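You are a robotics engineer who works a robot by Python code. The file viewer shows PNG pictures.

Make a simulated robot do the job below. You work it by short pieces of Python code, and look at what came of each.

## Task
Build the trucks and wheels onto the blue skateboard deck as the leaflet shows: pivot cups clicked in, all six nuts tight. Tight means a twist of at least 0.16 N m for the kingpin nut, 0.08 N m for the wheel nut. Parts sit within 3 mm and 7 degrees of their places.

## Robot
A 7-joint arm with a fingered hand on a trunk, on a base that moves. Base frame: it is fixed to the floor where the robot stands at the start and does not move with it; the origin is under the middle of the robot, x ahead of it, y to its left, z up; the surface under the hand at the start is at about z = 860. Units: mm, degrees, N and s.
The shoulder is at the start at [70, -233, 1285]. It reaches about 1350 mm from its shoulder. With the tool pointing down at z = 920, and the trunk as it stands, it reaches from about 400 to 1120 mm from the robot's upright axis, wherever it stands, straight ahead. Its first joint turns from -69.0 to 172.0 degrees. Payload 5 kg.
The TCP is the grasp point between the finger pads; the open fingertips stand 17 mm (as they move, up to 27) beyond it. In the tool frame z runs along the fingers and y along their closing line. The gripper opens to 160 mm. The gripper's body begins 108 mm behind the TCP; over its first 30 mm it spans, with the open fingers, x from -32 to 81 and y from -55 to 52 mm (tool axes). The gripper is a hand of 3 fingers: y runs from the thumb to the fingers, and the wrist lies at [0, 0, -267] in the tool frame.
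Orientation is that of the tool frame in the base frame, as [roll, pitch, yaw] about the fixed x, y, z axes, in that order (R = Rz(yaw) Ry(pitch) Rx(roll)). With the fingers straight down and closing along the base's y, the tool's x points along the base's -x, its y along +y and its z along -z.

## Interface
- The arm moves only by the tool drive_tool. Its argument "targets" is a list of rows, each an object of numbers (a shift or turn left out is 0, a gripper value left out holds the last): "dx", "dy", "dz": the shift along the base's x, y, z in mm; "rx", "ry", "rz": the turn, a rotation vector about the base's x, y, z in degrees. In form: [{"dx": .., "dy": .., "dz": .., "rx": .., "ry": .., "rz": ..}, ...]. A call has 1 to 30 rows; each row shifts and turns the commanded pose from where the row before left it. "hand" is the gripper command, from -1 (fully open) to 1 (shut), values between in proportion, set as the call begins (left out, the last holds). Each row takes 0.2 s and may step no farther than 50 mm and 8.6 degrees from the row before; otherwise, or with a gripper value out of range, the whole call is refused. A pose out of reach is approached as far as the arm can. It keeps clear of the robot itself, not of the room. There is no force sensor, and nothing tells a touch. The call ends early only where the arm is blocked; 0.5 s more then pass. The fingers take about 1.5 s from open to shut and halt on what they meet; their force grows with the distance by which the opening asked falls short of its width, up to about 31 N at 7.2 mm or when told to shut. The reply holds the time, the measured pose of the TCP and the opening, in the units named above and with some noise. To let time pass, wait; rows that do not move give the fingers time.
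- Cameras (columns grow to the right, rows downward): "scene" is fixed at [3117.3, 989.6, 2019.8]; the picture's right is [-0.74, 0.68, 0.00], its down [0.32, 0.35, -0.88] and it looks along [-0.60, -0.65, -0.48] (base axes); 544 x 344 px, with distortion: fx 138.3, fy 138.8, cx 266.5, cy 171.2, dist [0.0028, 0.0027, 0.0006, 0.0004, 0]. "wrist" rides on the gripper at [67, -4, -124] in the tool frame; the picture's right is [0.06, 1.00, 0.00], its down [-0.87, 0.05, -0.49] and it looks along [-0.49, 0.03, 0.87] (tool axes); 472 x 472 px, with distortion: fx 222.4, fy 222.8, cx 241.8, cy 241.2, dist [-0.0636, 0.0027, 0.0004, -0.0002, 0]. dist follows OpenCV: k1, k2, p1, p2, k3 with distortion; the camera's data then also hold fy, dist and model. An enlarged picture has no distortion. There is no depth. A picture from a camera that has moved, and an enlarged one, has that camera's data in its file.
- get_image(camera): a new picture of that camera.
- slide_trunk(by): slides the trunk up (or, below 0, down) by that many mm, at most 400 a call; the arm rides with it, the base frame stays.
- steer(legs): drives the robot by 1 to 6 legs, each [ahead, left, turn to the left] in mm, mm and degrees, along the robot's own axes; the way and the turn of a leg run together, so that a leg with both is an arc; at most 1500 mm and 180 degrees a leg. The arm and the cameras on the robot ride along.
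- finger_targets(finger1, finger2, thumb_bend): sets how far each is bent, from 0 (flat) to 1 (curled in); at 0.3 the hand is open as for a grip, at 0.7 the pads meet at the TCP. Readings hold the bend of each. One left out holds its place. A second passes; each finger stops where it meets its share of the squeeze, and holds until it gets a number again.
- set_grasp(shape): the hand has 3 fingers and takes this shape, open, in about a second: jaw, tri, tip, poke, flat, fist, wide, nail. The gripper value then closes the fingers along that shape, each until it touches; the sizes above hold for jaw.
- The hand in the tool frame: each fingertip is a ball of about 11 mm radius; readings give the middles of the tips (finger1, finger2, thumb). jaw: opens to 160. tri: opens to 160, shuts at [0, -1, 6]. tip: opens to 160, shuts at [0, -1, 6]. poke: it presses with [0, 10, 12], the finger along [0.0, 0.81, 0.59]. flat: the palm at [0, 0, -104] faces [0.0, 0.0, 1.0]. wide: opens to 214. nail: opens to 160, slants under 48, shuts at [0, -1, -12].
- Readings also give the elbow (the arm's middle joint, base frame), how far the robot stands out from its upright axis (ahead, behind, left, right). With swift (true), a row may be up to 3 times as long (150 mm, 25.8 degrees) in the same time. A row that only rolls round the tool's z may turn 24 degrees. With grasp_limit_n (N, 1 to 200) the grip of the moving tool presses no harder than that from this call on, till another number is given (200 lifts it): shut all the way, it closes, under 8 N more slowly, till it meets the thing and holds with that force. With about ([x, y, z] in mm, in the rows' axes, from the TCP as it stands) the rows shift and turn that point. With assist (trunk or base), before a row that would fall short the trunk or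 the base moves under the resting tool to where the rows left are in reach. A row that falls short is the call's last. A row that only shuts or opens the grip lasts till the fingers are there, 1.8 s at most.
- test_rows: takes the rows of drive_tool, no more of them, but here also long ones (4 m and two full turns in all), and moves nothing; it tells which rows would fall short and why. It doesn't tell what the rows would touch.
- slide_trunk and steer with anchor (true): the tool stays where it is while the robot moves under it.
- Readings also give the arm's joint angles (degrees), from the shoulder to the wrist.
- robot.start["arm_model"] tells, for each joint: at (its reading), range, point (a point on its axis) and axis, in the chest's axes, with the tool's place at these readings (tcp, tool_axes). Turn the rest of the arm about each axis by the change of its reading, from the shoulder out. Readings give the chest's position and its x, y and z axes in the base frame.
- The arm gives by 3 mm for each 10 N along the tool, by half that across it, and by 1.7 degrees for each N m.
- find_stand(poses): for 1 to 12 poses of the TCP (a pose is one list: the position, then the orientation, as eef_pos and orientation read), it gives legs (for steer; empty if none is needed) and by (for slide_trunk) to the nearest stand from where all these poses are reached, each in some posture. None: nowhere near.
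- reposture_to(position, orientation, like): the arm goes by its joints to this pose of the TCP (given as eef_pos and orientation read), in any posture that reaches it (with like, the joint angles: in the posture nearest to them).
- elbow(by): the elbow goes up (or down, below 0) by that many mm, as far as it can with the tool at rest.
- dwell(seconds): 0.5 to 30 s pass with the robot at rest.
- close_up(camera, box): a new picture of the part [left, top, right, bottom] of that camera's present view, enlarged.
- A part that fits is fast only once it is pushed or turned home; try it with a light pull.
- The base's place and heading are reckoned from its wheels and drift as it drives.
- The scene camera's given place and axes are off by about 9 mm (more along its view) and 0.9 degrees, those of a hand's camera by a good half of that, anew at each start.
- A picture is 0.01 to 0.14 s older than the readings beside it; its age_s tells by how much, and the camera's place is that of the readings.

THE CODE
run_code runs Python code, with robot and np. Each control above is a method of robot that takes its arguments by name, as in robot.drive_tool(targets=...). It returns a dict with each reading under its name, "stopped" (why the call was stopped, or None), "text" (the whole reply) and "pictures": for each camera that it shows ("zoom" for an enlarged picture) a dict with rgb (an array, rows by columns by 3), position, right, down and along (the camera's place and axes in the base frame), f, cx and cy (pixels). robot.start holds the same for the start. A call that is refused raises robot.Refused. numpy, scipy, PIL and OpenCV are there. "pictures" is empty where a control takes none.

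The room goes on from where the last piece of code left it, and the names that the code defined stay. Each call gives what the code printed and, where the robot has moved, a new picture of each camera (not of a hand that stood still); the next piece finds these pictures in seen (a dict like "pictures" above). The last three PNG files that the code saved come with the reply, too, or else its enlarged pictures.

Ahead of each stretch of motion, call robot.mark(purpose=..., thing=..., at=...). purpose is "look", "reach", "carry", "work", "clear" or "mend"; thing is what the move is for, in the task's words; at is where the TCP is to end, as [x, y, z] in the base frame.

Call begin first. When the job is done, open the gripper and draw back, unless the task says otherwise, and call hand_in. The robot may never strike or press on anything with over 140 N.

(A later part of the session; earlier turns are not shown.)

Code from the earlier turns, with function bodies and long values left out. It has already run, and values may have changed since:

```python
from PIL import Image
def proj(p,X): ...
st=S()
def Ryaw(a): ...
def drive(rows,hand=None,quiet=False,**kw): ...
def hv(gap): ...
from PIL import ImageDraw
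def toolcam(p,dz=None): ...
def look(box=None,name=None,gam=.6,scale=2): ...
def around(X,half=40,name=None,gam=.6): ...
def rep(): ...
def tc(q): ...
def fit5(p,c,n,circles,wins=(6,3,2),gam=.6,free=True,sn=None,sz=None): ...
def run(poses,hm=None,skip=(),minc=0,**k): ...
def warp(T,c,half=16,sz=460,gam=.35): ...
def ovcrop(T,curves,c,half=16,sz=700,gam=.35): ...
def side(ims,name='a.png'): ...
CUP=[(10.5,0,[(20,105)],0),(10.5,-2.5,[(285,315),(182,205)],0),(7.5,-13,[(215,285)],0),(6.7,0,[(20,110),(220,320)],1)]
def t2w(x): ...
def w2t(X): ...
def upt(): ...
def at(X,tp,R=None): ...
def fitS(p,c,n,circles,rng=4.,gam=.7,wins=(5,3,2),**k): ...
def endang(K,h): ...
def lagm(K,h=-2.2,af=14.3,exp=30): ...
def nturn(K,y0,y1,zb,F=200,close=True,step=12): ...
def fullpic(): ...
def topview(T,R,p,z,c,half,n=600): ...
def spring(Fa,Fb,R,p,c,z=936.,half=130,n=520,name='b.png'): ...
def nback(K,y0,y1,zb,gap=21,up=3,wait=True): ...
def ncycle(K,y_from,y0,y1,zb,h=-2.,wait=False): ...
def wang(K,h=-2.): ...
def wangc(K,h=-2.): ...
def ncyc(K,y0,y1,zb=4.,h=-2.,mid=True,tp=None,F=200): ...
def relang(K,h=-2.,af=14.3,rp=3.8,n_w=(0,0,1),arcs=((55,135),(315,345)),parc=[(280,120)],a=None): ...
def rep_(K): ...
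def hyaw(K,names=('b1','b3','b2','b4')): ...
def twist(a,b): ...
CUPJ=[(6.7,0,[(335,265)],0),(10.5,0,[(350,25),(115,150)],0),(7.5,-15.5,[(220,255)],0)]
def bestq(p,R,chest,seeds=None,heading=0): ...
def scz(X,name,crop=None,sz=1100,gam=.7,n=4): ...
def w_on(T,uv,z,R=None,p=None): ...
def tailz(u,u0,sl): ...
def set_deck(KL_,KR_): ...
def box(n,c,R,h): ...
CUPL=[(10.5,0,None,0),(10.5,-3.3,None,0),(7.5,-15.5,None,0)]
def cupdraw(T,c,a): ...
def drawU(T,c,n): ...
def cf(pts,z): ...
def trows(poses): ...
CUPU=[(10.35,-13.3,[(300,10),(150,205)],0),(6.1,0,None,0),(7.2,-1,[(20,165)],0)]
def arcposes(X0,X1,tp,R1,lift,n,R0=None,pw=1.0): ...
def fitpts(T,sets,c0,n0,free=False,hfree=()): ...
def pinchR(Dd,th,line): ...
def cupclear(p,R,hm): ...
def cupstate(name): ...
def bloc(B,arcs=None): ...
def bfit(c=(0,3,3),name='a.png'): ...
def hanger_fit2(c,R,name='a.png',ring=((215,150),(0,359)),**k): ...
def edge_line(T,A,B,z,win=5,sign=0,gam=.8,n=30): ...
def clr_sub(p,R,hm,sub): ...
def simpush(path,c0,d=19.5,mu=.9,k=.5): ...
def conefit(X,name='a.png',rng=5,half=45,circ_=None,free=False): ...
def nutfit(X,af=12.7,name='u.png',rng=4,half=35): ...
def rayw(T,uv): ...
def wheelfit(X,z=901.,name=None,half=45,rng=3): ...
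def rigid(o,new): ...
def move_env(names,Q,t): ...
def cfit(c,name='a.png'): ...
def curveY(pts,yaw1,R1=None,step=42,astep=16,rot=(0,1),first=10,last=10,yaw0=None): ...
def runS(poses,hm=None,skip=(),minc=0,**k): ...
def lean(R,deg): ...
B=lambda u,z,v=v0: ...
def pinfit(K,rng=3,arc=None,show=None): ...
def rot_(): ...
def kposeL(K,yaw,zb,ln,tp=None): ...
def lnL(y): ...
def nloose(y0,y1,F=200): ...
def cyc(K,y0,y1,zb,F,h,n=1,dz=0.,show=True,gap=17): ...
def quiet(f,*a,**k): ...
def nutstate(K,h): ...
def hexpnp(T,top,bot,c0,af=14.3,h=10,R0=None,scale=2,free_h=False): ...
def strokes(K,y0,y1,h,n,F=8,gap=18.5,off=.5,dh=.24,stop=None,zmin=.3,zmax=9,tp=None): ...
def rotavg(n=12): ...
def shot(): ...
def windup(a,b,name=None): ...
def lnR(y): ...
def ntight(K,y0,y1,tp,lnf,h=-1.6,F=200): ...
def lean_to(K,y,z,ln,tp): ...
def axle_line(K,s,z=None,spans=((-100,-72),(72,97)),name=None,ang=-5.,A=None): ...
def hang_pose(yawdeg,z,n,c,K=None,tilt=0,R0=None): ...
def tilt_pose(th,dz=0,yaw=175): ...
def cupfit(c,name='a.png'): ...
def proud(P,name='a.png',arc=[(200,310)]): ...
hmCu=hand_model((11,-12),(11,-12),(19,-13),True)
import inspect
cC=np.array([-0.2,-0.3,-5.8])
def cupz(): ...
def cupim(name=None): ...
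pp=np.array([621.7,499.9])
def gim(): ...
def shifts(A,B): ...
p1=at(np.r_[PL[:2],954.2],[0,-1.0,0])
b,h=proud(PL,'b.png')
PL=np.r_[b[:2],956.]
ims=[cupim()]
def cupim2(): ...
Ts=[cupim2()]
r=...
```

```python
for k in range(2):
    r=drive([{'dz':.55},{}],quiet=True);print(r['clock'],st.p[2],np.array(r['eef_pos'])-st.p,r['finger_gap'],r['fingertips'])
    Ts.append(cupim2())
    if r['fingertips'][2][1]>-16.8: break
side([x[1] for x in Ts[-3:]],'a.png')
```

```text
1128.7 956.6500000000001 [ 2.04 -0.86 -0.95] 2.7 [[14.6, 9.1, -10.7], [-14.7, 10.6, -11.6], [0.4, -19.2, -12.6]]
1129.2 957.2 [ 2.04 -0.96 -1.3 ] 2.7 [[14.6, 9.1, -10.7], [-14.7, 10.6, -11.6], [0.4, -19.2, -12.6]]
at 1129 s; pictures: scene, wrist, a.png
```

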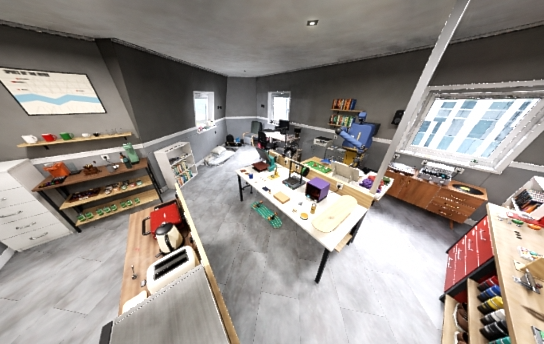

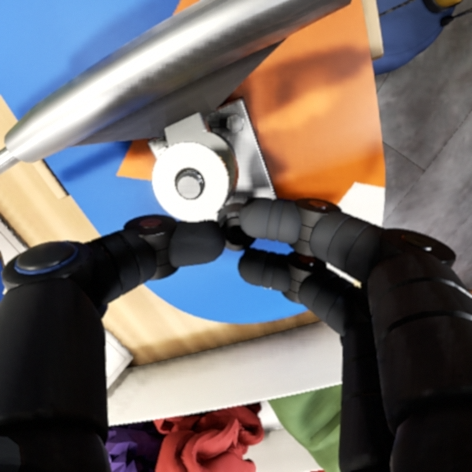

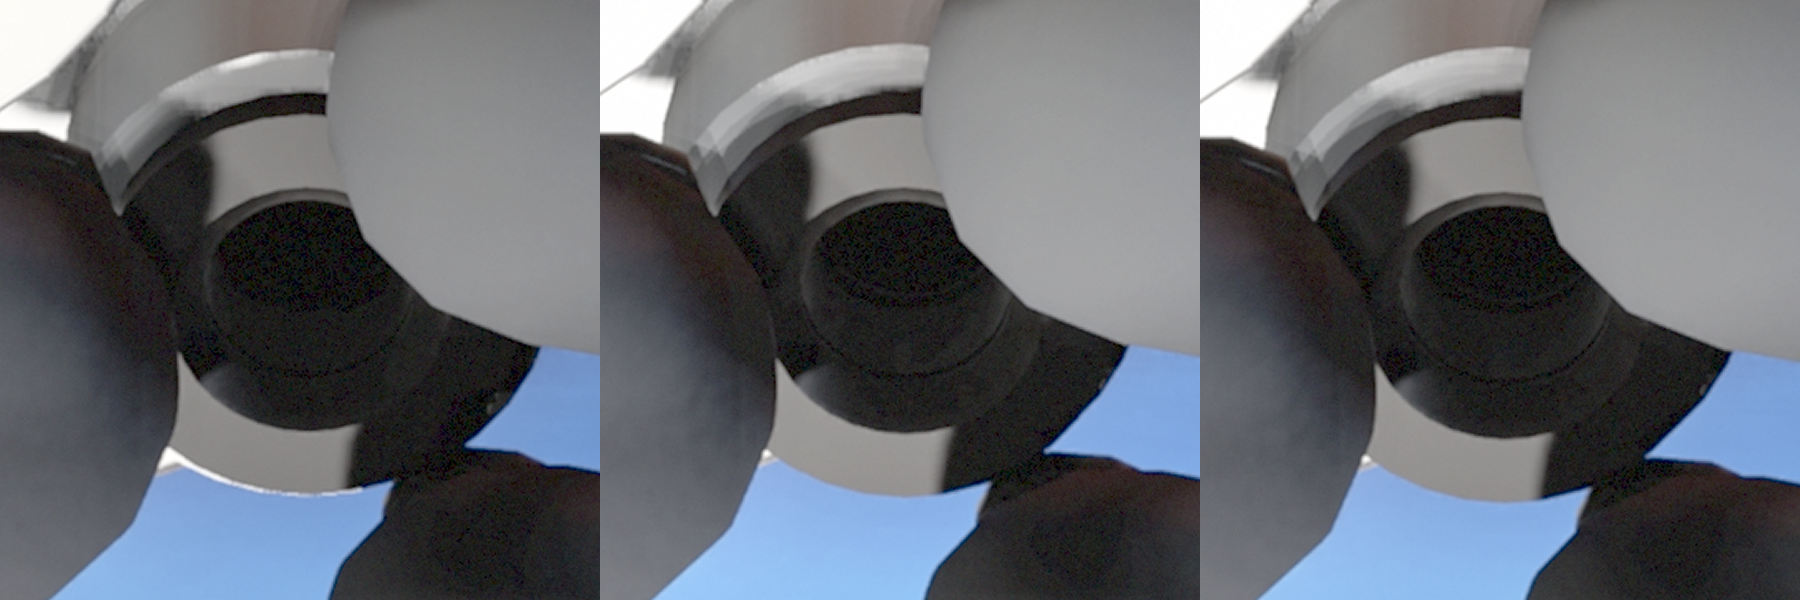

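```python
def avgpic(X,half,n=8):
    w=look();uv=proj(w,X);box_=[uv[0]-half,uv[1]-half,uv[0]+half,uv[1]+half];A=[]
    for i in range(n):
        q=look(box_);A.append(q['raw']['rgb'].astype(float))
    T=tc(q);T=dict(T);T['rgb']=np.mean(A,0);return T,np.std(A,0).mean()
T,sd=avgpic(PL+st.R.apply([9,-4,0])+[0,0,3],17);print(sd,T['rgb'].shape)
im=Image.fromarray((255*np.clip(T['rgb']/255.,0,1)**.4).astype(np.uint8)).resize((1000,1000),Image.BICUBIC);im.save('a.png')
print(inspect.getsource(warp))
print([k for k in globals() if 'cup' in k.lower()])
import glob,os;print(sorted(glob.glob('*.png')))
```

```text
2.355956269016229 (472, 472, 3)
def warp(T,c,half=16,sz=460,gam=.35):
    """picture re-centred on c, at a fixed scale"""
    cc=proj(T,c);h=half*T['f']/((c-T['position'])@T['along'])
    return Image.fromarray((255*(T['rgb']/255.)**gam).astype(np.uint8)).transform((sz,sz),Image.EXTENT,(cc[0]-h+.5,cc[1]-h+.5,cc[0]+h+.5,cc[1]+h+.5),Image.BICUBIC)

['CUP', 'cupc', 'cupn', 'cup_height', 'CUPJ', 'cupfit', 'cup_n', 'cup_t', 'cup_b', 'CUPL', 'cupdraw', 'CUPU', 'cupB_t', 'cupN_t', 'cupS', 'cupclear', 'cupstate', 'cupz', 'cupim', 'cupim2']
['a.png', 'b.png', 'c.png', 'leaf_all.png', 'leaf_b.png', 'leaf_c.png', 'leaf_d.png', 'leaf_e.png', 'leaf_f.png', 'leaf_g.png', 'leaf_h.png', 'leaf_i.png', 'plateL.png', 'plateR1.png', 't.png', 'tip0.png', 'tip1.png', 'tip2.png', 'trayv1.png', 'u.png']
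at 1129 s; pictures: a.png
```

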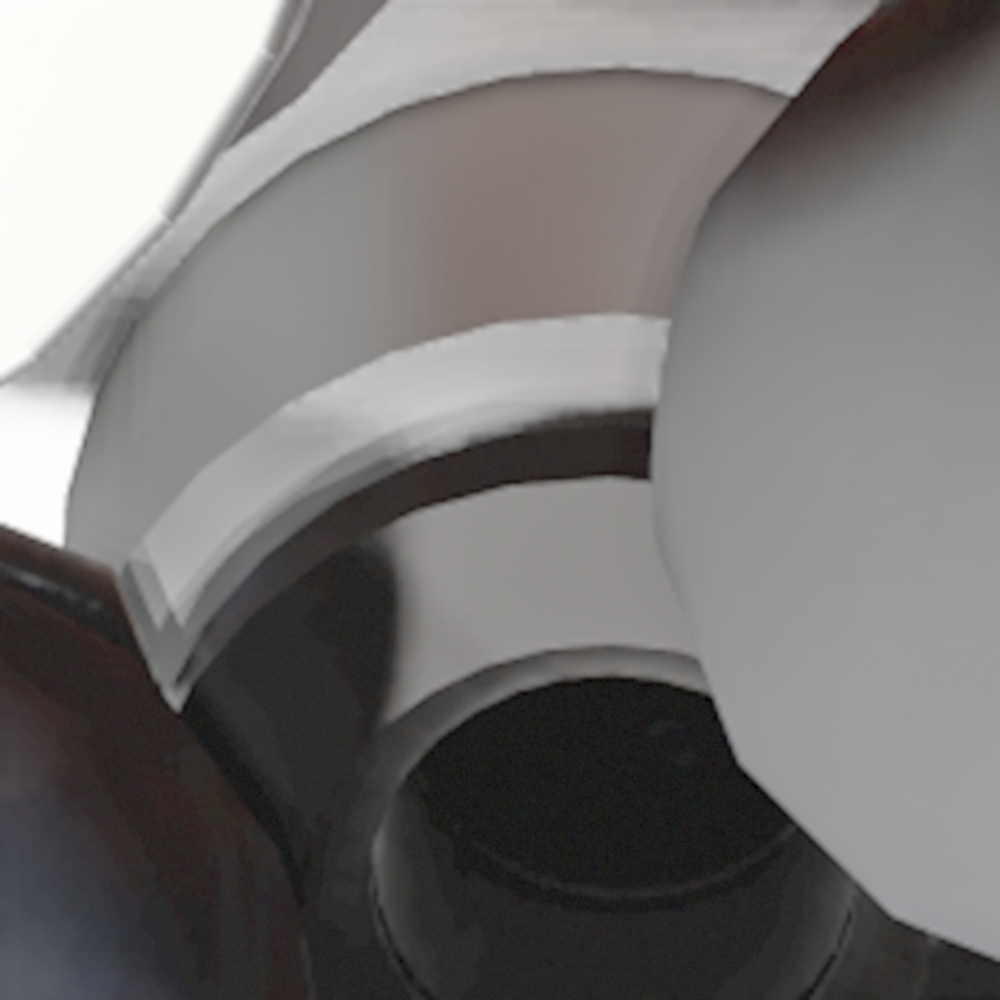

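```python
print(CUP,CUPJ,CUPL,CUPU)
T2,sd=avgpic(PL+[0,0,3],28,10)
T2u=dict(T2);T2u['rgb']=np.clip(T2['rgb'],0,255).astype(np.uint8)
g=fitS(T2u,w2t(PL+[0,0,4]),upt(),[(6.7,0,[(60,290)],0),(10.4,0,[(70,125),(255,275)],0)],free=True,gam=.4,rng=2)
print(g['c'],t2w(g['c']),g['n'],g['res'])
# radial profile on the near side, in the averaged close picture
cc=g['c'];n=g['n']
from scipy.ndimage import map_coordinates
G=(T['rgb'].mean(2)/255)**.4
for ang in (0,-15,-25):
    e=np.array([np.cos(np.radians(ang)),np.sin(np.radians(ang)),0]);e-=n*(e@n);e/=np.linalg.norm(e)
    hs=np.arange(-1,5.01,.2);P=np.array([cc+10.4*e-h*n for h in hs]);uv=np.array([proj(T,p) for p in P])
    v=map_coordinates(G,[uv[:,1],uv[:,0]],order=1);print(ang,' '.join('%.1f:%.2f'%(h,x) for h,x in zip(hs,v)))
    hs=np.arange(-3,20.01,.25);P=np.array([w2t(PL)+12.5*e+h*np.array([0,0,1.]) for h in hs]);uv=np.array([proj(T,p) for p in P])
    v=map_coordinates(G,[uv[:,1],uv[:,0]],order=1);d=np.abs(np.diff(v));print('  boss edges',[(float(hs[i]+.125),round(d[i],2)) for i in np.argsort(-d)[:5]])
```

```text
[(10.5, 0, [(20, 105)], 0), (10.5, -2.5, [(285, 315), (182, 205)], 0), (7.5, -13, [(215, 285)], 0), (6.7, 0, [(20, 110), (220, 320)], 1)] [(6.7, 0, [(335, 265)], 0), (10.5, 0, [(350, 25), (115, 150)], 0), (7.5, -15.5, [(220, 255)], 0)] [(10.5, 0, None, 0), (10.5, -3.3, None, 0), (7.5, -15.5, None, 0)] [(10.35, -13.3, [(300, 10), (150, 205)], 0), (6.1, 0, None, 0), (7.2, -1, [(20, 165)], 0)]
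[ 2.3  -1.04 -7.75] [621.51 498.05 964.95] [-0.02  0.07 -1.  ] 0.2781078166161605
0 -1.0:0.53 -0.8:0.53 -0.6:0.53 -0.4:0.54 -0.2:0.54 -0.0:0.54 0.2:0.54 0.4:0.54 0.6:0.52 0.8:0.51 1.0:0.49 1.2:0.47 1.4:0.42 1.6:0.39 1.8:0.35 2.0:0.31 2.2:0.27 2.4:0.23 2.6:0.20 2.8:0.19 3.0:0.18 3.2:0.22 3.4:0.35 3.6:0.50 3.8:0.58 4.0:0.62 4.2:0.65 4.4:0.65 4.6:0.67 4.8:0.67 5.0:0.66
  boss edges [(15.375, np.float64(0.14)), (-0.375, np.float64(0.13)), (15.125, np.float64(0.12)), (-0.125, np.float64(0.05)), (15.625, np.float64(0.04))]
-15 -1.0:0.58 -0.8:0.58 -0.6:0.58 -0.4:0.58 -0.2:0.59 -0.0:0.56 0.2:0.32 0.4:0.16 0.6:0.17 0.8:0.19 1.0:0.18 1.2:0.18 1.4:0.18 1.6:0.18 1.8:0.18 2.0:0.17 2.2:0.17 2.4:0.15 2.6:0.18 2.8:0.40 3.0:0.47 3.2:0.55 3.4:0.62 3.6:0.66 3.8:0.68 4.0:0.69 4.2:0.70 4.4:0.72 4.6:0.73 4.8:0.74 5.0:0.75
  boss edges [(15.375, np.float64(0.15)), (15.625, np.float64(0.15)), (-0.375, np.float64(0.12)), (-0.125, np.float64(0.1)), (15.125, np.float64(0.05))]
-25 -1.0:0.59 -0.8:0.59 -0.6:0.59 -0.4:0.59 -0.2:0.59 -0.0:0.60 0.2:0.52 0.4:0.33 0.6:0.16 0.8:0.18 1.0:0.19 1.2:0.18 1.4:0.19 1.6:0.19 1.8:0.19 2.0:0.19 2.2:0.18 2.4:0.18 2.6:0.18 2.8:0.44 3.0:0.57 3.2:0.58 3.4:0.62 3.6:0.66 3.8:0.70 4.0:0.70 4.2:0.69 4.4:0.70 4.6:0.73 4.8:0.76 5.0:0.79
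  boss edges [(15.875, np.float64(0.14)), (15.625, np.float64(0.14)), (-0.125, np.float64(0.1)), (-0.375, np.float64(0.09)), (16.125, np.float64(0.06))]
at 1129 s; pictures: 3394_zoom.png, 3395_zoom.png, 3396_zoom.png
```

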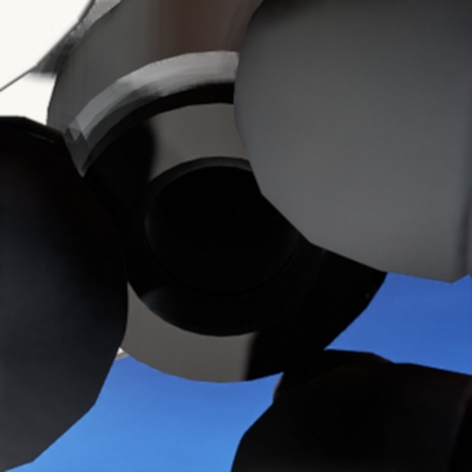

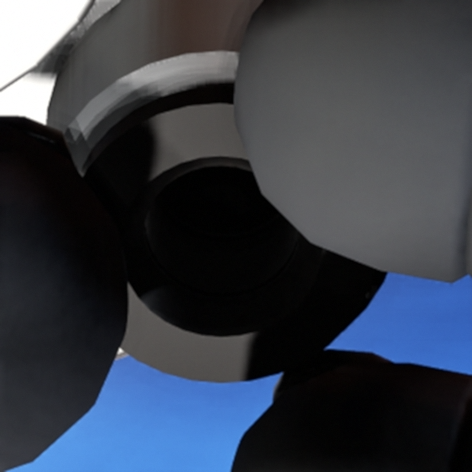

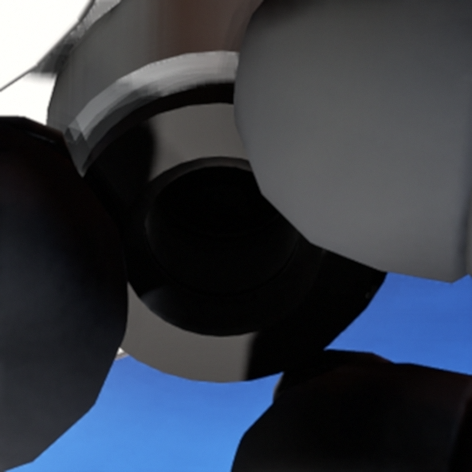

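View /tmp/leaf_all.png

```text
The path /tmp/leaf_all.png does not exist. Please provide a valid path.
```

```python
print(os.getcwd())
for n in ['leaf_all','leaf_b','leaf_c','leaf_d','leaf_e','leaf_f','leaf_g','leaf_h','leaf_i']: print(n,Image.open(n+'.png').size)
Image.open('leaf_all.png').save('a.png')
ims=[Image.open('leaf_%s.png'%c).convert('RGB').resize((500,500)) for c in 'bcde'];side(ims,'b.png')
ims=[Image.open('leaf_%s.png'%c).convert('RGB').resize((500,500)) for c in 'fghi'];side(ims,'c.png')
```

```text
/workdir/runs/start0
leaf_all (944, 944)
leaf_b (944, 944)
leaf_c (944, 944)
leaf_d (944, 944)
leaf_e (944, 944)
leaf_f (944, 944)
leaf_g (944, 944)
leaf_h (944, 944)
leaf_i (944, 944)
at 1129 s; pictures: a.png, b.png, c.png
```

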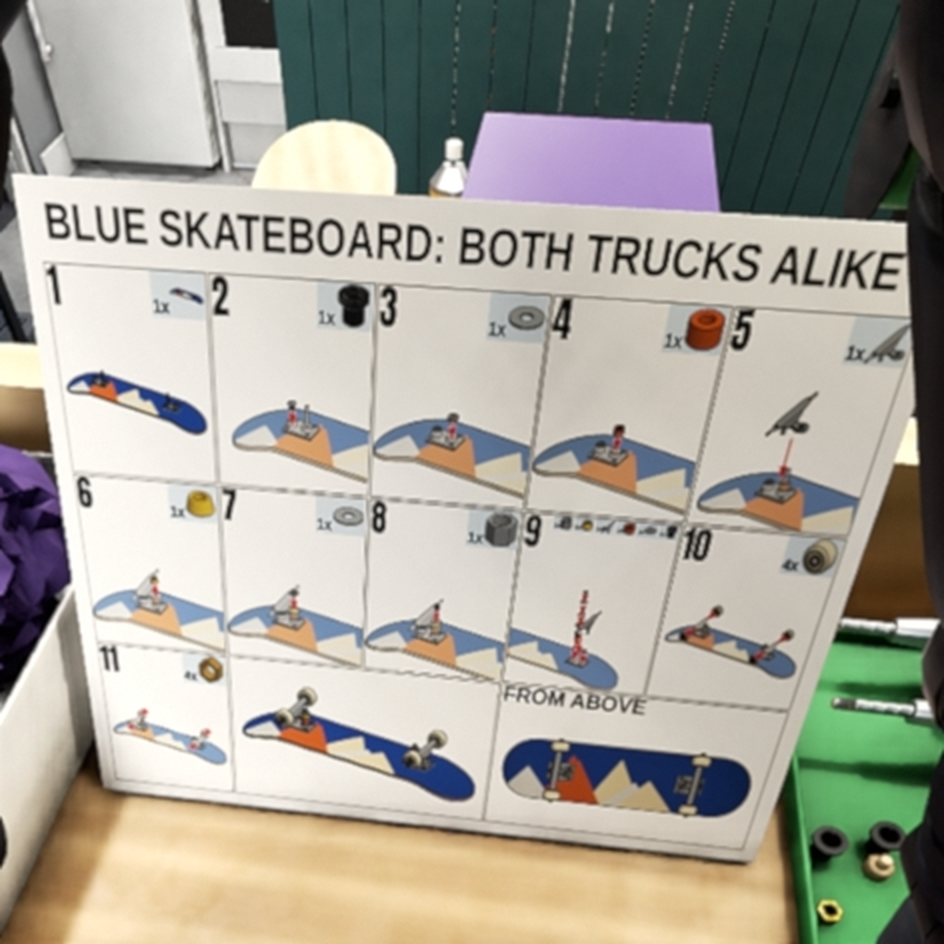

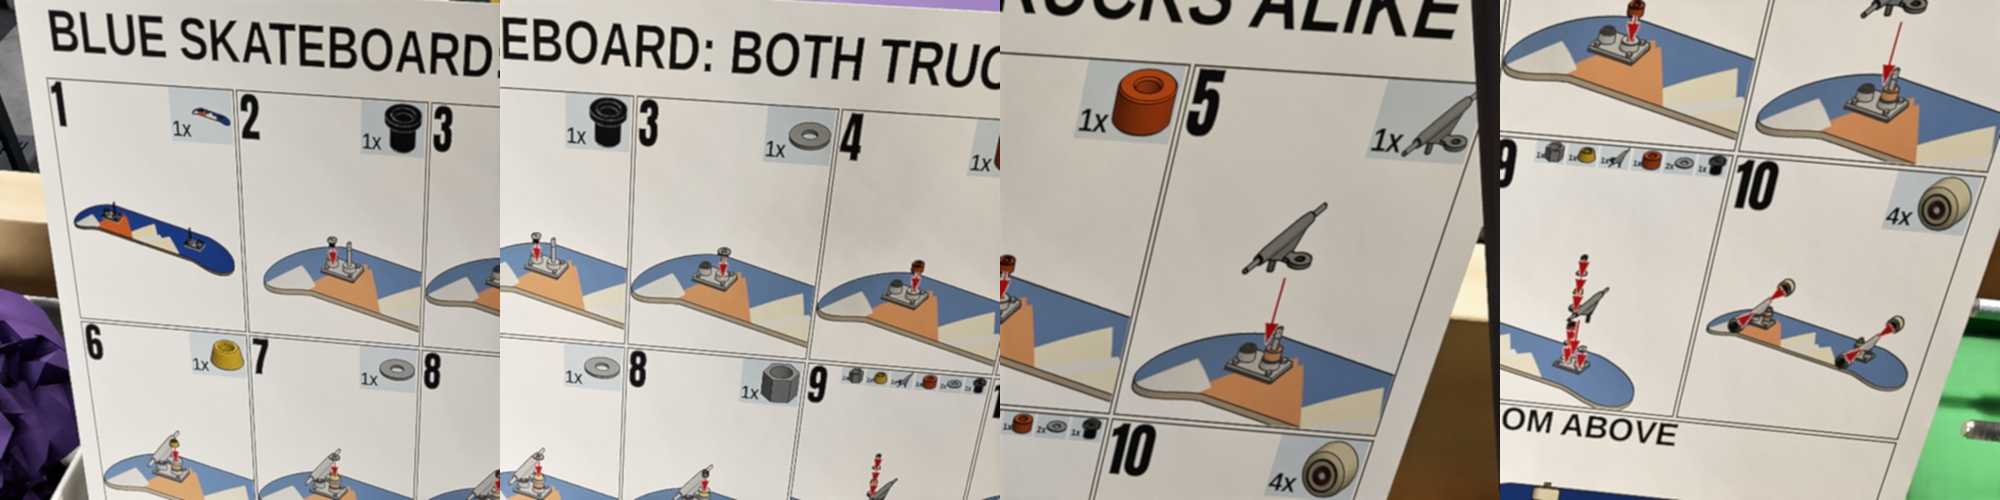

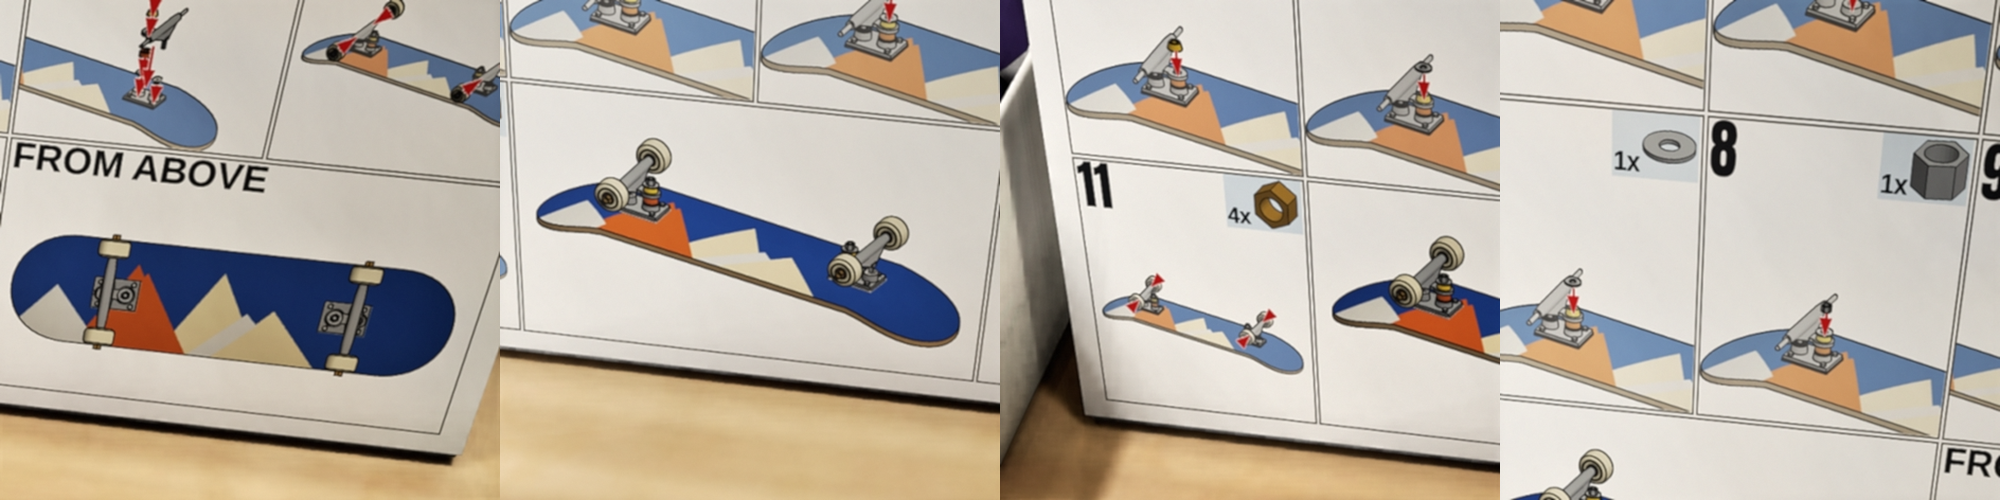

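```python
Ts.append(cupim2())
def edge_h(T,X,r,angs,h0,h1,sign,gam=.5):
    G=(T['rgb'].mean(2)/255)**gam;out=[]
    for a in angs:
        e=np.array([np.cos(np.radians(a)),np.sin(np.radians(a)),0]);hs=np.arange(h0,h1,.05)
        uv=np.array([proj(T,X+r*e+np.array([0,0,h])) for h in hs]);v=map_coordinates(G,[uv[:,1],uv[:,0]],order=3)
        d=np.convolve(np.gradient(v),np.hanning(15),'same')*sign;d[:8]=d[-8:]=-9;out.append(hs[d.argmax()])
    return np.median(out)
X0=Ryaw(60).inv().apply(PL-np.r_[st.p[:2],954.2])
cm=[0,.45,.9,1.4,1.9,2.45,3.0,3.0]
for (T_,_),c in zip(Ts,cm):
    b=edge_h(T_,X0,12.5,range(-30,-9,3),12,22,1)
    b2=edge_h(T_,X0,12.5,range(-22,-9,2),-3,4,-1)
    cu=edge_h(T_,X0,10.4,range(-22,-9,2),-6.5,-1,-1)
    cf=edge_h(T_,X0,10.4,range(172,190,2),-8,1,-1)
    print('cmd',c,'boss foot %.2f top %.2f cup near %.2f far %.2f  cup-boss %.2f'%(b,b2,cu,cf,b2-cu))
side([Ts[0][1],Ts[4][1],Ts[-1][1]],'a.png')
```

```text
cmd 0 boss foot 15.85 top 0.05 cup near -2.95 far -3.35  cup-boss 3.00
cmd 0.45 boss foot 16.05 top 0.30 cup near -2.65 far -2.95  cup-boss 2.95
cmd 0.9 boss foot 16.00 top 0.25 cup near -2.60 far -2.95  cup-boss 2.85
cmd 1.4 boss foot 16.05 top 0.40 cup near -2.45 far -2.70  cup-boss 2.85
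cmd 1.9 boss foot 16.70 top 0.85 cup near -2.20 far -2.55  cup-boss 3.05
cmd 2.45 boss foot 18.10 top 2.30 cup near -1.50 far -2.40  cup-boss 3.80
cmd 3.0 boss foot 18.10 top 2.35 cup near -1.50 far -2.40  cup-boss 3.85
cmd 3.0 boss foot 18.05 top 2.35 cup near -1.45 far -2.40  cup-boss 3.80
at 1129 s; pictures: a.png
```

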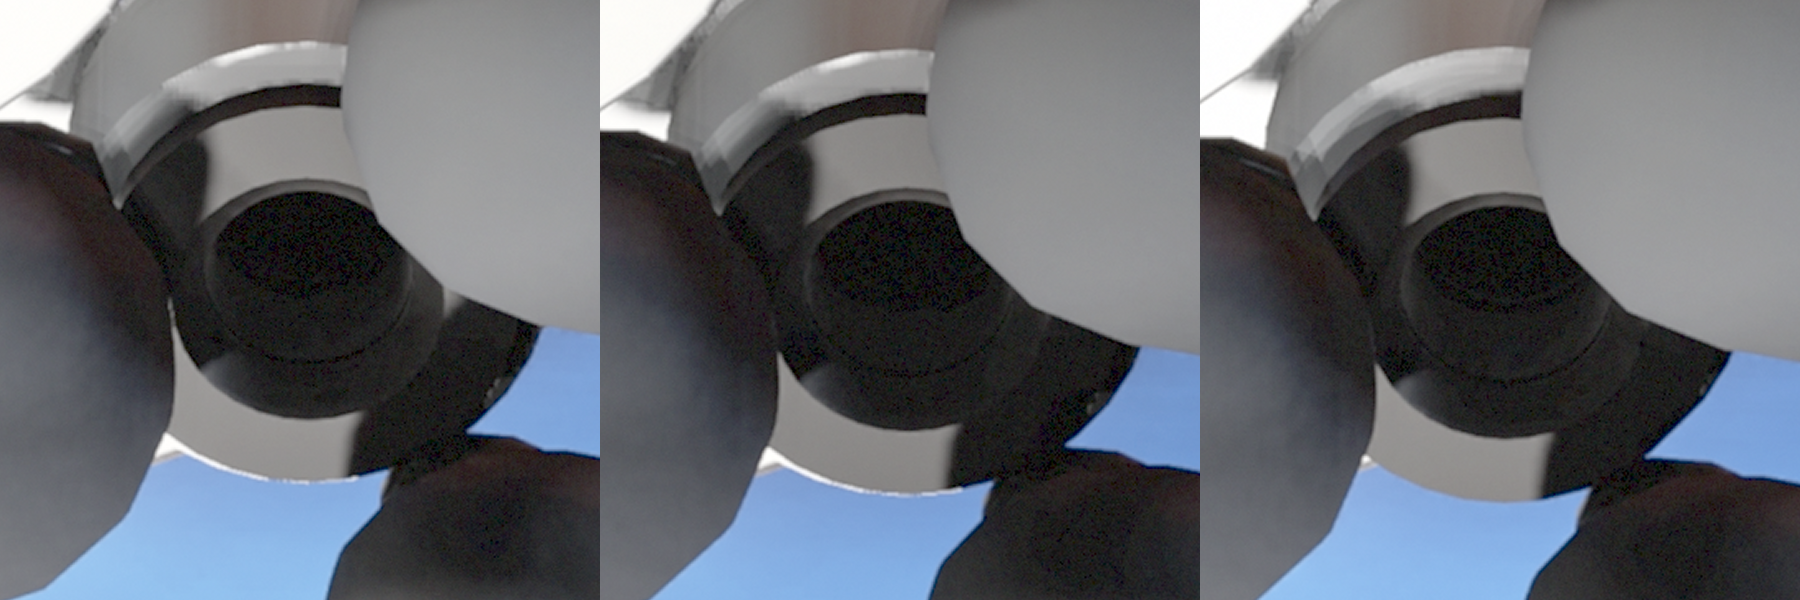

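```python
robot.mark(purpose='work',thing='pivot cup',at=(st.p+[0,0,1.5]).tolist())
r=drive([{'dz':.5},{'dz':.5},{'dz':.5}],quiet=True);print(r['clock'],st.p[2],np.array(r['eef_pos'])-st.p,r['finger_gap'],r['fingertips'])
Ts.append(cupim2());T_=Ts[-1][0]
b=edge_h(T_,X0,12.5,range(-30,-9,3),14,24,1);b2=edge_h(T_,X0,12.5,range(-22,-9,2),0,7,-1);cu=edge_h(T_,X0,10.4,range(-22,-9,2),-5,3,-1);cf=edge_h(T_,X0,10.4,range(172,190,2),-8,4,-1)
print('boss foot %.2f top %.2f cup near %.2f far %.2f  cup-boss %.2f'%(b,b2,cu,cf,b2-cu))
side([Ts[-2][1],Ts[-1][1]],'a.png')
```

```text
1130.0 958.7 [ 1.24 -0.76 -1.4 ] 2.7 [[14.6, 9.1, -10.7], [-14.7, 10.6, -11.6], [0.4, -19.2, -12.6]]
boss foot 18.30 top 2.55 cup near -1.45 far -2.40  cup-boss 4.00
at 1130 s; pictures: scene, wrist, a.png
```

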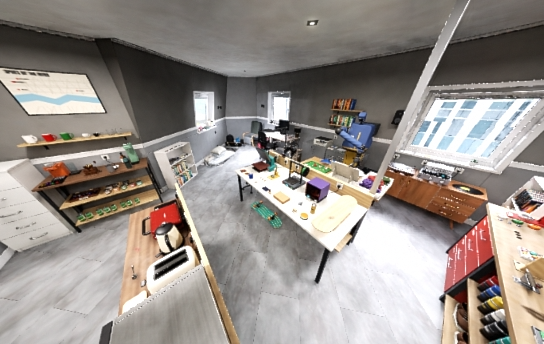

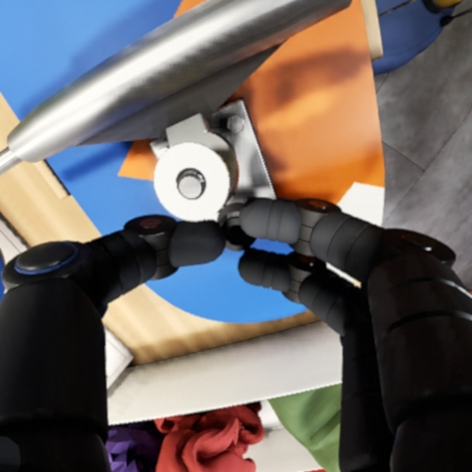

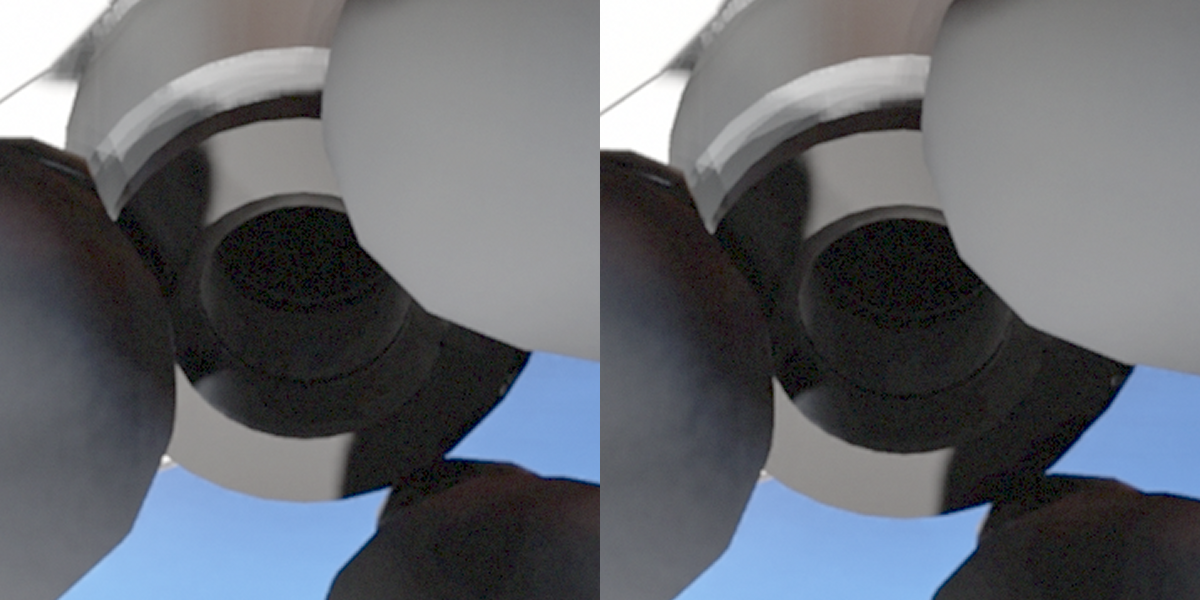

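```python
def rep():
    Ts.append(cupim2());T_=Ts[-1][0]
    b=edge_h(T_,X0,12.5,range(-30,-9,3),14,26,1);b2=edge_h(T_,X0,12.5,range(-22,-9,2),b-18,b-13.5,-1);cu=edge_h(T_,X0,10.4,range(-22,-9,2),-5,3,-1);cf=edge_h(T_,X0,10.4,range(172,190,2),-8,4,-1)
    print('cmd %.2f boss foot %.2f top %.2f cup near %.2f far %.2f  cup-boss %.2f'%(st.p[2]-954.2,b,b2,cu,cf,b2-cu))
rep()
r=robot.dwell(seconds=.5);st.last=r;print(r['clock'],np.array(r['eef_pos'])-st.p,r['finger_gap'],r['fingertips'])
rep()
side([x[1] for x in Ts[-3:]],'a.png')
```

```text
cmd 4.50 boss foot 18.25 top 2.55 cup near -1.45 far -2.40  cup-boss 4.00
1130.5 [ 1.24 -0.76 -1.4 ] 2.7 [[14.6, 9.1, -10.7], [-14.7, 10.6, -11.6], [0.4, -19.2, -12.6]]
cmd 4.50 boss foot 19.05 top 3.35 cup near -1.45 far -2.40  cup-boss 4.80
at 1131 s; pictures: scene, wrist, a.png
```

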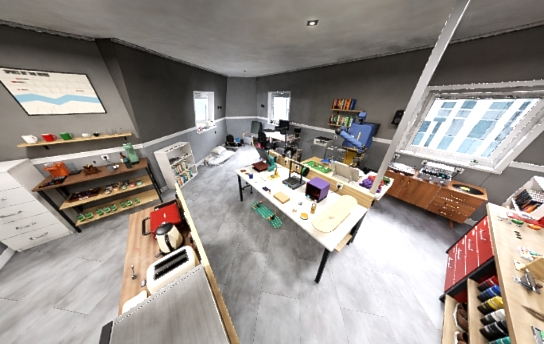

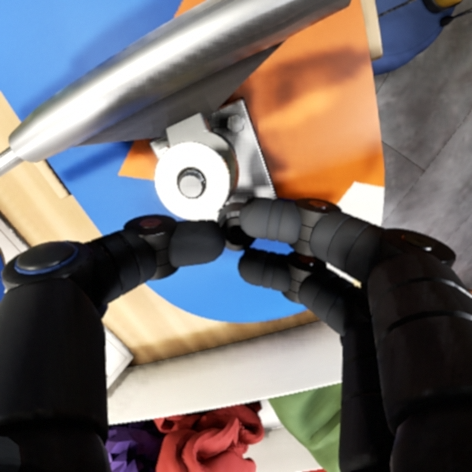

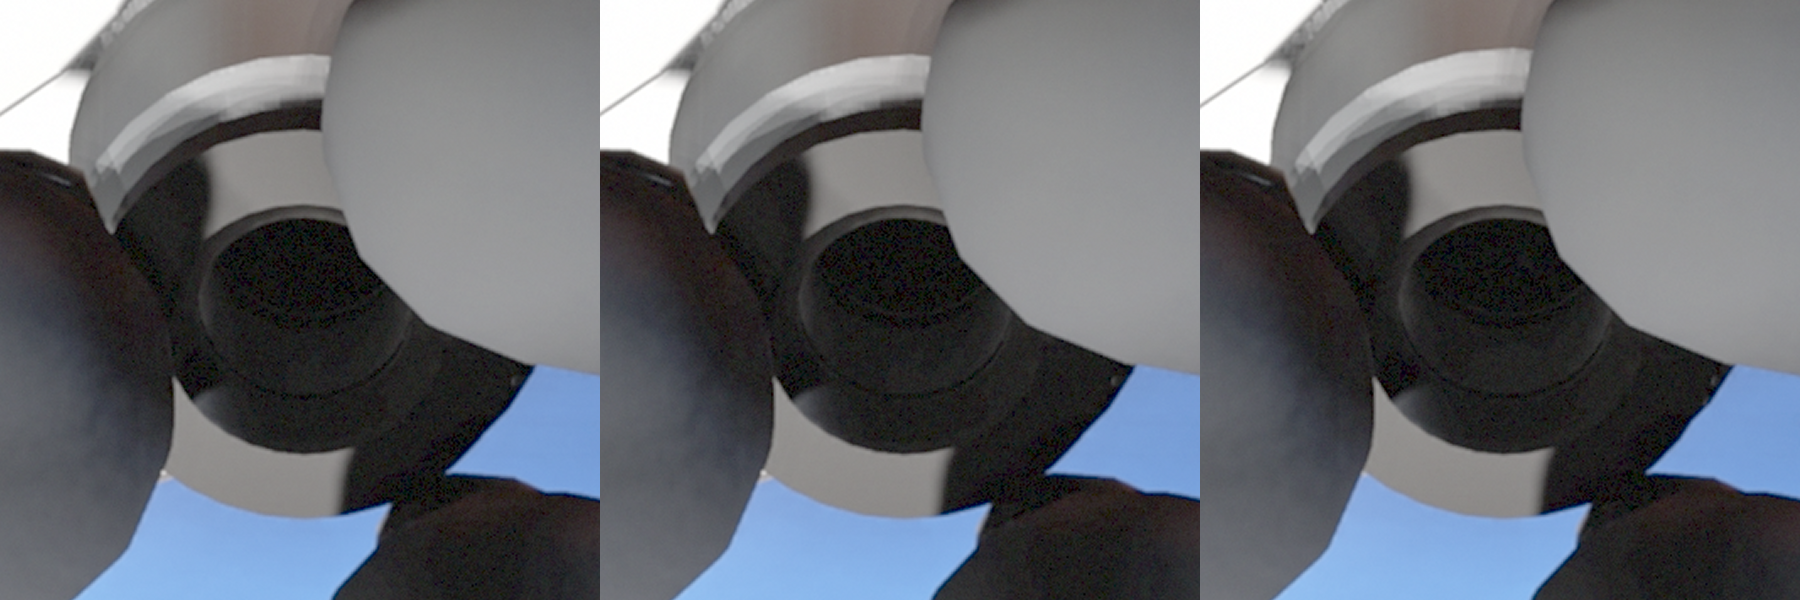

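```python
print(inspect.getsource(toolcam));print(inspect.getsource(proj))
def oldproud(i,P):
    p,R,r=st.log[i];w=r['pictures']['wrist'];T=toolcam(w);X=R.inv().apply(P-p);n=R.inv().apply([0,0,1.])
    T=dict(T);
    b=fitS(T,X,n,[(12.5,0,[(205,320)],0)],free=False,wins=(1.5,1.2,1),rng=2,sz=.02,gam=.6)
    f=fitS(T,b['c']+3.5*n,n,[(10.4,0,[(40,140),(220,300)],0),(6.7,0,None,0)],free=False,wins=(1.2,1,.8),gam=.5,rng=1.2,sz=.02)
    o=T['position'];d=f['c']-o;s=np.linalg.lstsq(np.c_[d,-n],b['c']-o,rcond=None)[0]
    im=ovcrop(T,[],b['c']+3*n,16,320,.5);ImageDraw.Draw(im).text((4,4),'%d  %.2f'%(i,s[1]),fill=(255,0,0))
    return s[1],im
PR=np.array([588.6,53.0,956.])
ims=[];
for i in (221,222,226,235,236,241,244):
    try: h,im=oldproud(i,PR);print(i,round(h,2));ims.append(im)
    except Exception as e: print(i,e)
side(ims,'a.png');ims=[]
for i in (487,488,494,499,500,504):
    try: h,im=oldproud(i,np.array([622.6,499.2,956]));print(i,round(h,2));ims.append(im)
    except Exception as e: print(i,e)
side(ims,'b.png')
```

```text
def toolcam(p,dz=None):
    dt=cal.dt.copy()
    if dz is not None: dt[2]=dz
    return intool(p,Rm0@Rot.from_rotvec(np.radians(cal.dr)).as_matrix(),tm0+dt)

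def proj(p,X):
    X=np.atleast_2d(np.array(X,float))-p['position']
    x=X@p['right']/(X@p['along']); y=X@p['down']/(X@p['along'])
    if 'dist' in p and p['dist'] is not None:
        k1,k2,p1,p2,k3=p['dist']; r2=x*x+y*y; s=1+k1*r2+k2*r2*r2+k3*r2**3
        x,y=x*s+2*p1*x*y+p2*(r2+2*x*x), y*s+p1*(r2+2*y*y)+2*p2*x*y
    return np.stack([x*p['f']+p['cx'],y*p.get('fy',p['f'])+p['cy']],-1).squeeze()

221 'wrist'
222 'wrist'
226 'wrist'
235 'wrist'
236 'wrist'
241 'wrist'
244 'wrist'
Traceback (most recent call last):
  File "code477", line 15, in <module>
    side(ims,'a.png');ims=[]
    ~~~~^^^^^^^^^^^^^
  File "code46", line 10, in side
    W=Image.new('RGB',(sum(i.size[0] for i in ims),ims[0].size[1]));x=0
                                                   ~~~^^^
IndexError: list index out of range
at 1131 s; pictures: none, as the robot has not moved
```

```python
robot.mark(purpose='mend',thing='pivot cup',at=[622.0,500.0,953.7])
r=run([(np.r_[st.p[:2],z],st.R) for z in (957.2,)])
r=drive([{}],hand=hv(19),grasp_limit_n=10,quiet=True);print(r['clock'],r['finger_gap'],r['fingertips'])
r=run([(np.array([622.1,500.1,955.2]),st.R),(np.array([622.1,500.1,953.7]),st.R)])
print(proud(PL,'b.png'))
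r=drive([{}],hand=hv(2),grasp_limit_n=4,quiet=True);print(r['clock'],np.array(r['eef_pos'])-st.p,r['finger_gap'],r['fingertips'])
r=drive([{'dz':.7},{'dz':.8},{'dz':1},{'dz':1.3},{'dz':2}],quiet=True);print(r['clock'],np.array(r['eef_pos'])-st.p,r['finger_gap'],r['fingertips'])
q=around(t2w(cC),30);T=tc(q)
g=fitS(T,cC,[0,0,-1],[(6.7,0,[(30,290)],0),(10.4,0,[(60,130),(200,265),(0,40)],0)],free=True,gam=.4,rng=3)
print('cup free',g['c'],t2w(g['c']),g['n'],g['res'])
side([ovcrop(T,g['curves'],g['c'],20,800,.5)],'a.png')
```

```text
t 1131.2 cmd [621.76 500.56 957.2 ] meas-cmd [ 0.87 -0.29 -0.29] rot [ 0.06  0.29 -0.18] gap 2.7 q [100, -6, -115, 96, -64, 8, 41] 
1132.3 16.8 [[14.6, 20.2, -11.3], [-15.6, 19.9, -10.6], [0.6, -21.9, -13.2]]
t 1133.1 cmd [622.1 500.1 953.7] meas-cmd [ 1.02 -0.2  -0.55] rot [ 0.13  0.36 -0.21] gap 16.8 q [100, -6, -115, 95, -63, 8, 41] 
boss [622.84 499.52 956.  ] cup [622.42 499.14 961.05] 0.15 0.19 proud 4.06
(array([622.84, 499.52, 956.  ]), np.float64(4.064443864458131))
1134.5 [ 1.4 -2.1 -1.2] 3.2 [[14.8, 10.2, -12.6], [-15.1, 10.0, -11.2], [0.2, -16.5, -12.3]]
1135.9 [ 2.  -2.6 -2. ] 1.9 [[15.1, 8.4, -11.8], [-15.1, 10.0, -11.2], [0.2, -16.5, -12.3]]
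cup free [ 0.52  0.31 -6.3 ] [621.57 499.81 965.8 ] [ 0.03  0.06 -1.  ] 0.32298199552820633
at 1136 s; pictures: scene, wrist, b.png, a.png
```

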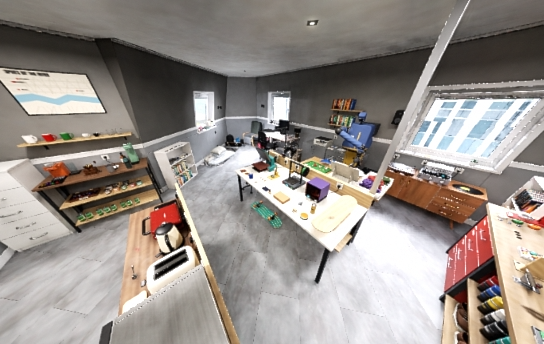

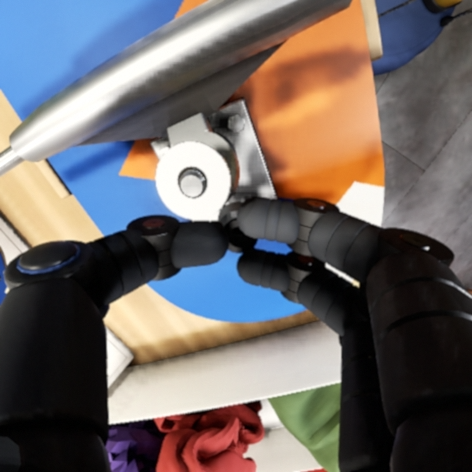

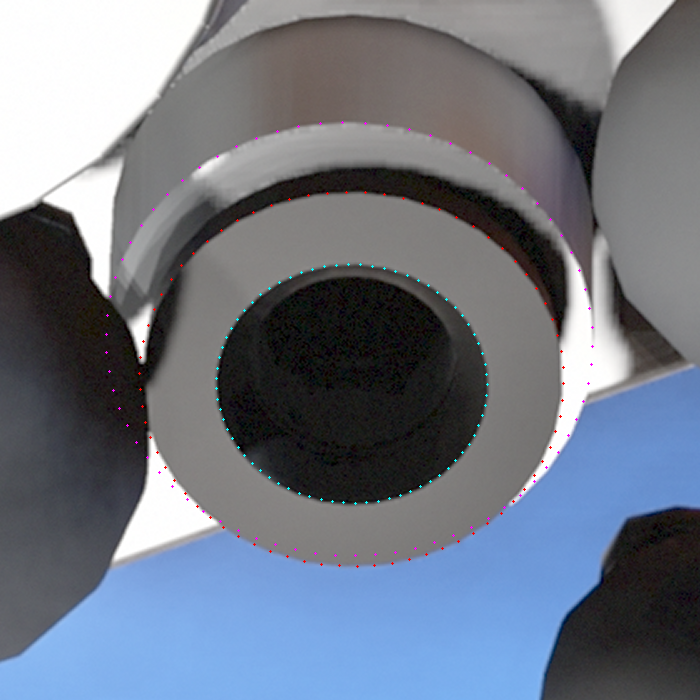

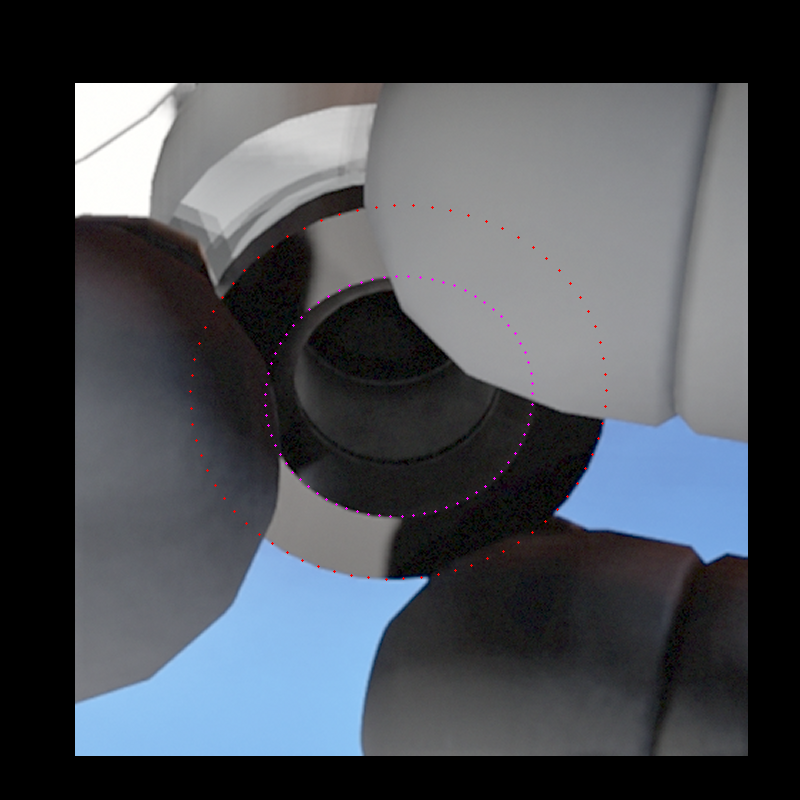

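```python
pp=np.array([622.9,499.8])
robot.mark(purpose='mend',thing='pivot cup',at=[*pp,984])
r=run([(np.r_[pp,z],st.R) for z in (963,968,974,980,984)],hmCu,skip=('pivL',),minc=1);print(r['fingertips'])
q=around(t2w([0,0,5]),44);T=tc(q)
g=fitS(T,g['c'],[0,0,-1],[(6.7,0,[(30,290)],0),(10.4,0,[(60,130),(200,265),(0,40)],0)],free=True,gam=.4,rng=2)
print('cup free',g['c'],t2w(g['c']),g['n'],g['res'])
b=fit5(T,w2t(PL),upt(),[(12.5,0,[(150,290)],0)],free=False,gam=.8,wins=(10,5,2),sz=.02);print(b['c'],t2w(b['c']),b['res'])
side([ovcrop(T,g['curves']+b['curves'],np.array([0,0,8.]),26,900,.6)],'a.png')
```

```text
clear [(7.6, 'hringL', 'f12', 0), (10.6, 'stackL', 'f12', 0), (15.7, 'plateL', 'f12', 0)] 5
t 1137.4 cmd [622.9 499.8 984. ] meas-cmd [ 0.34 -0.77  0.4 ] rot [ 0.05  0.3  -0.2 ] gap 1.9 q [102, -6, -113, 96, -65, 9, 42] 
[[15.1, 8.4, -11.8], [-15.1, 10.0, -11.2], [0.2, -16.5, -12.3]]
cup free [ 0.51  0.44 -6.25] [622.27 499.58 990.25] [ 0.03  0.07 -1.  ] 0.2893455109704702
[ 0.15 -0.08 28.  ] [622.89 499.63 956.  ] 0.17884053037077657
at 1137 s; pictures: scene, wrist, a.png
```

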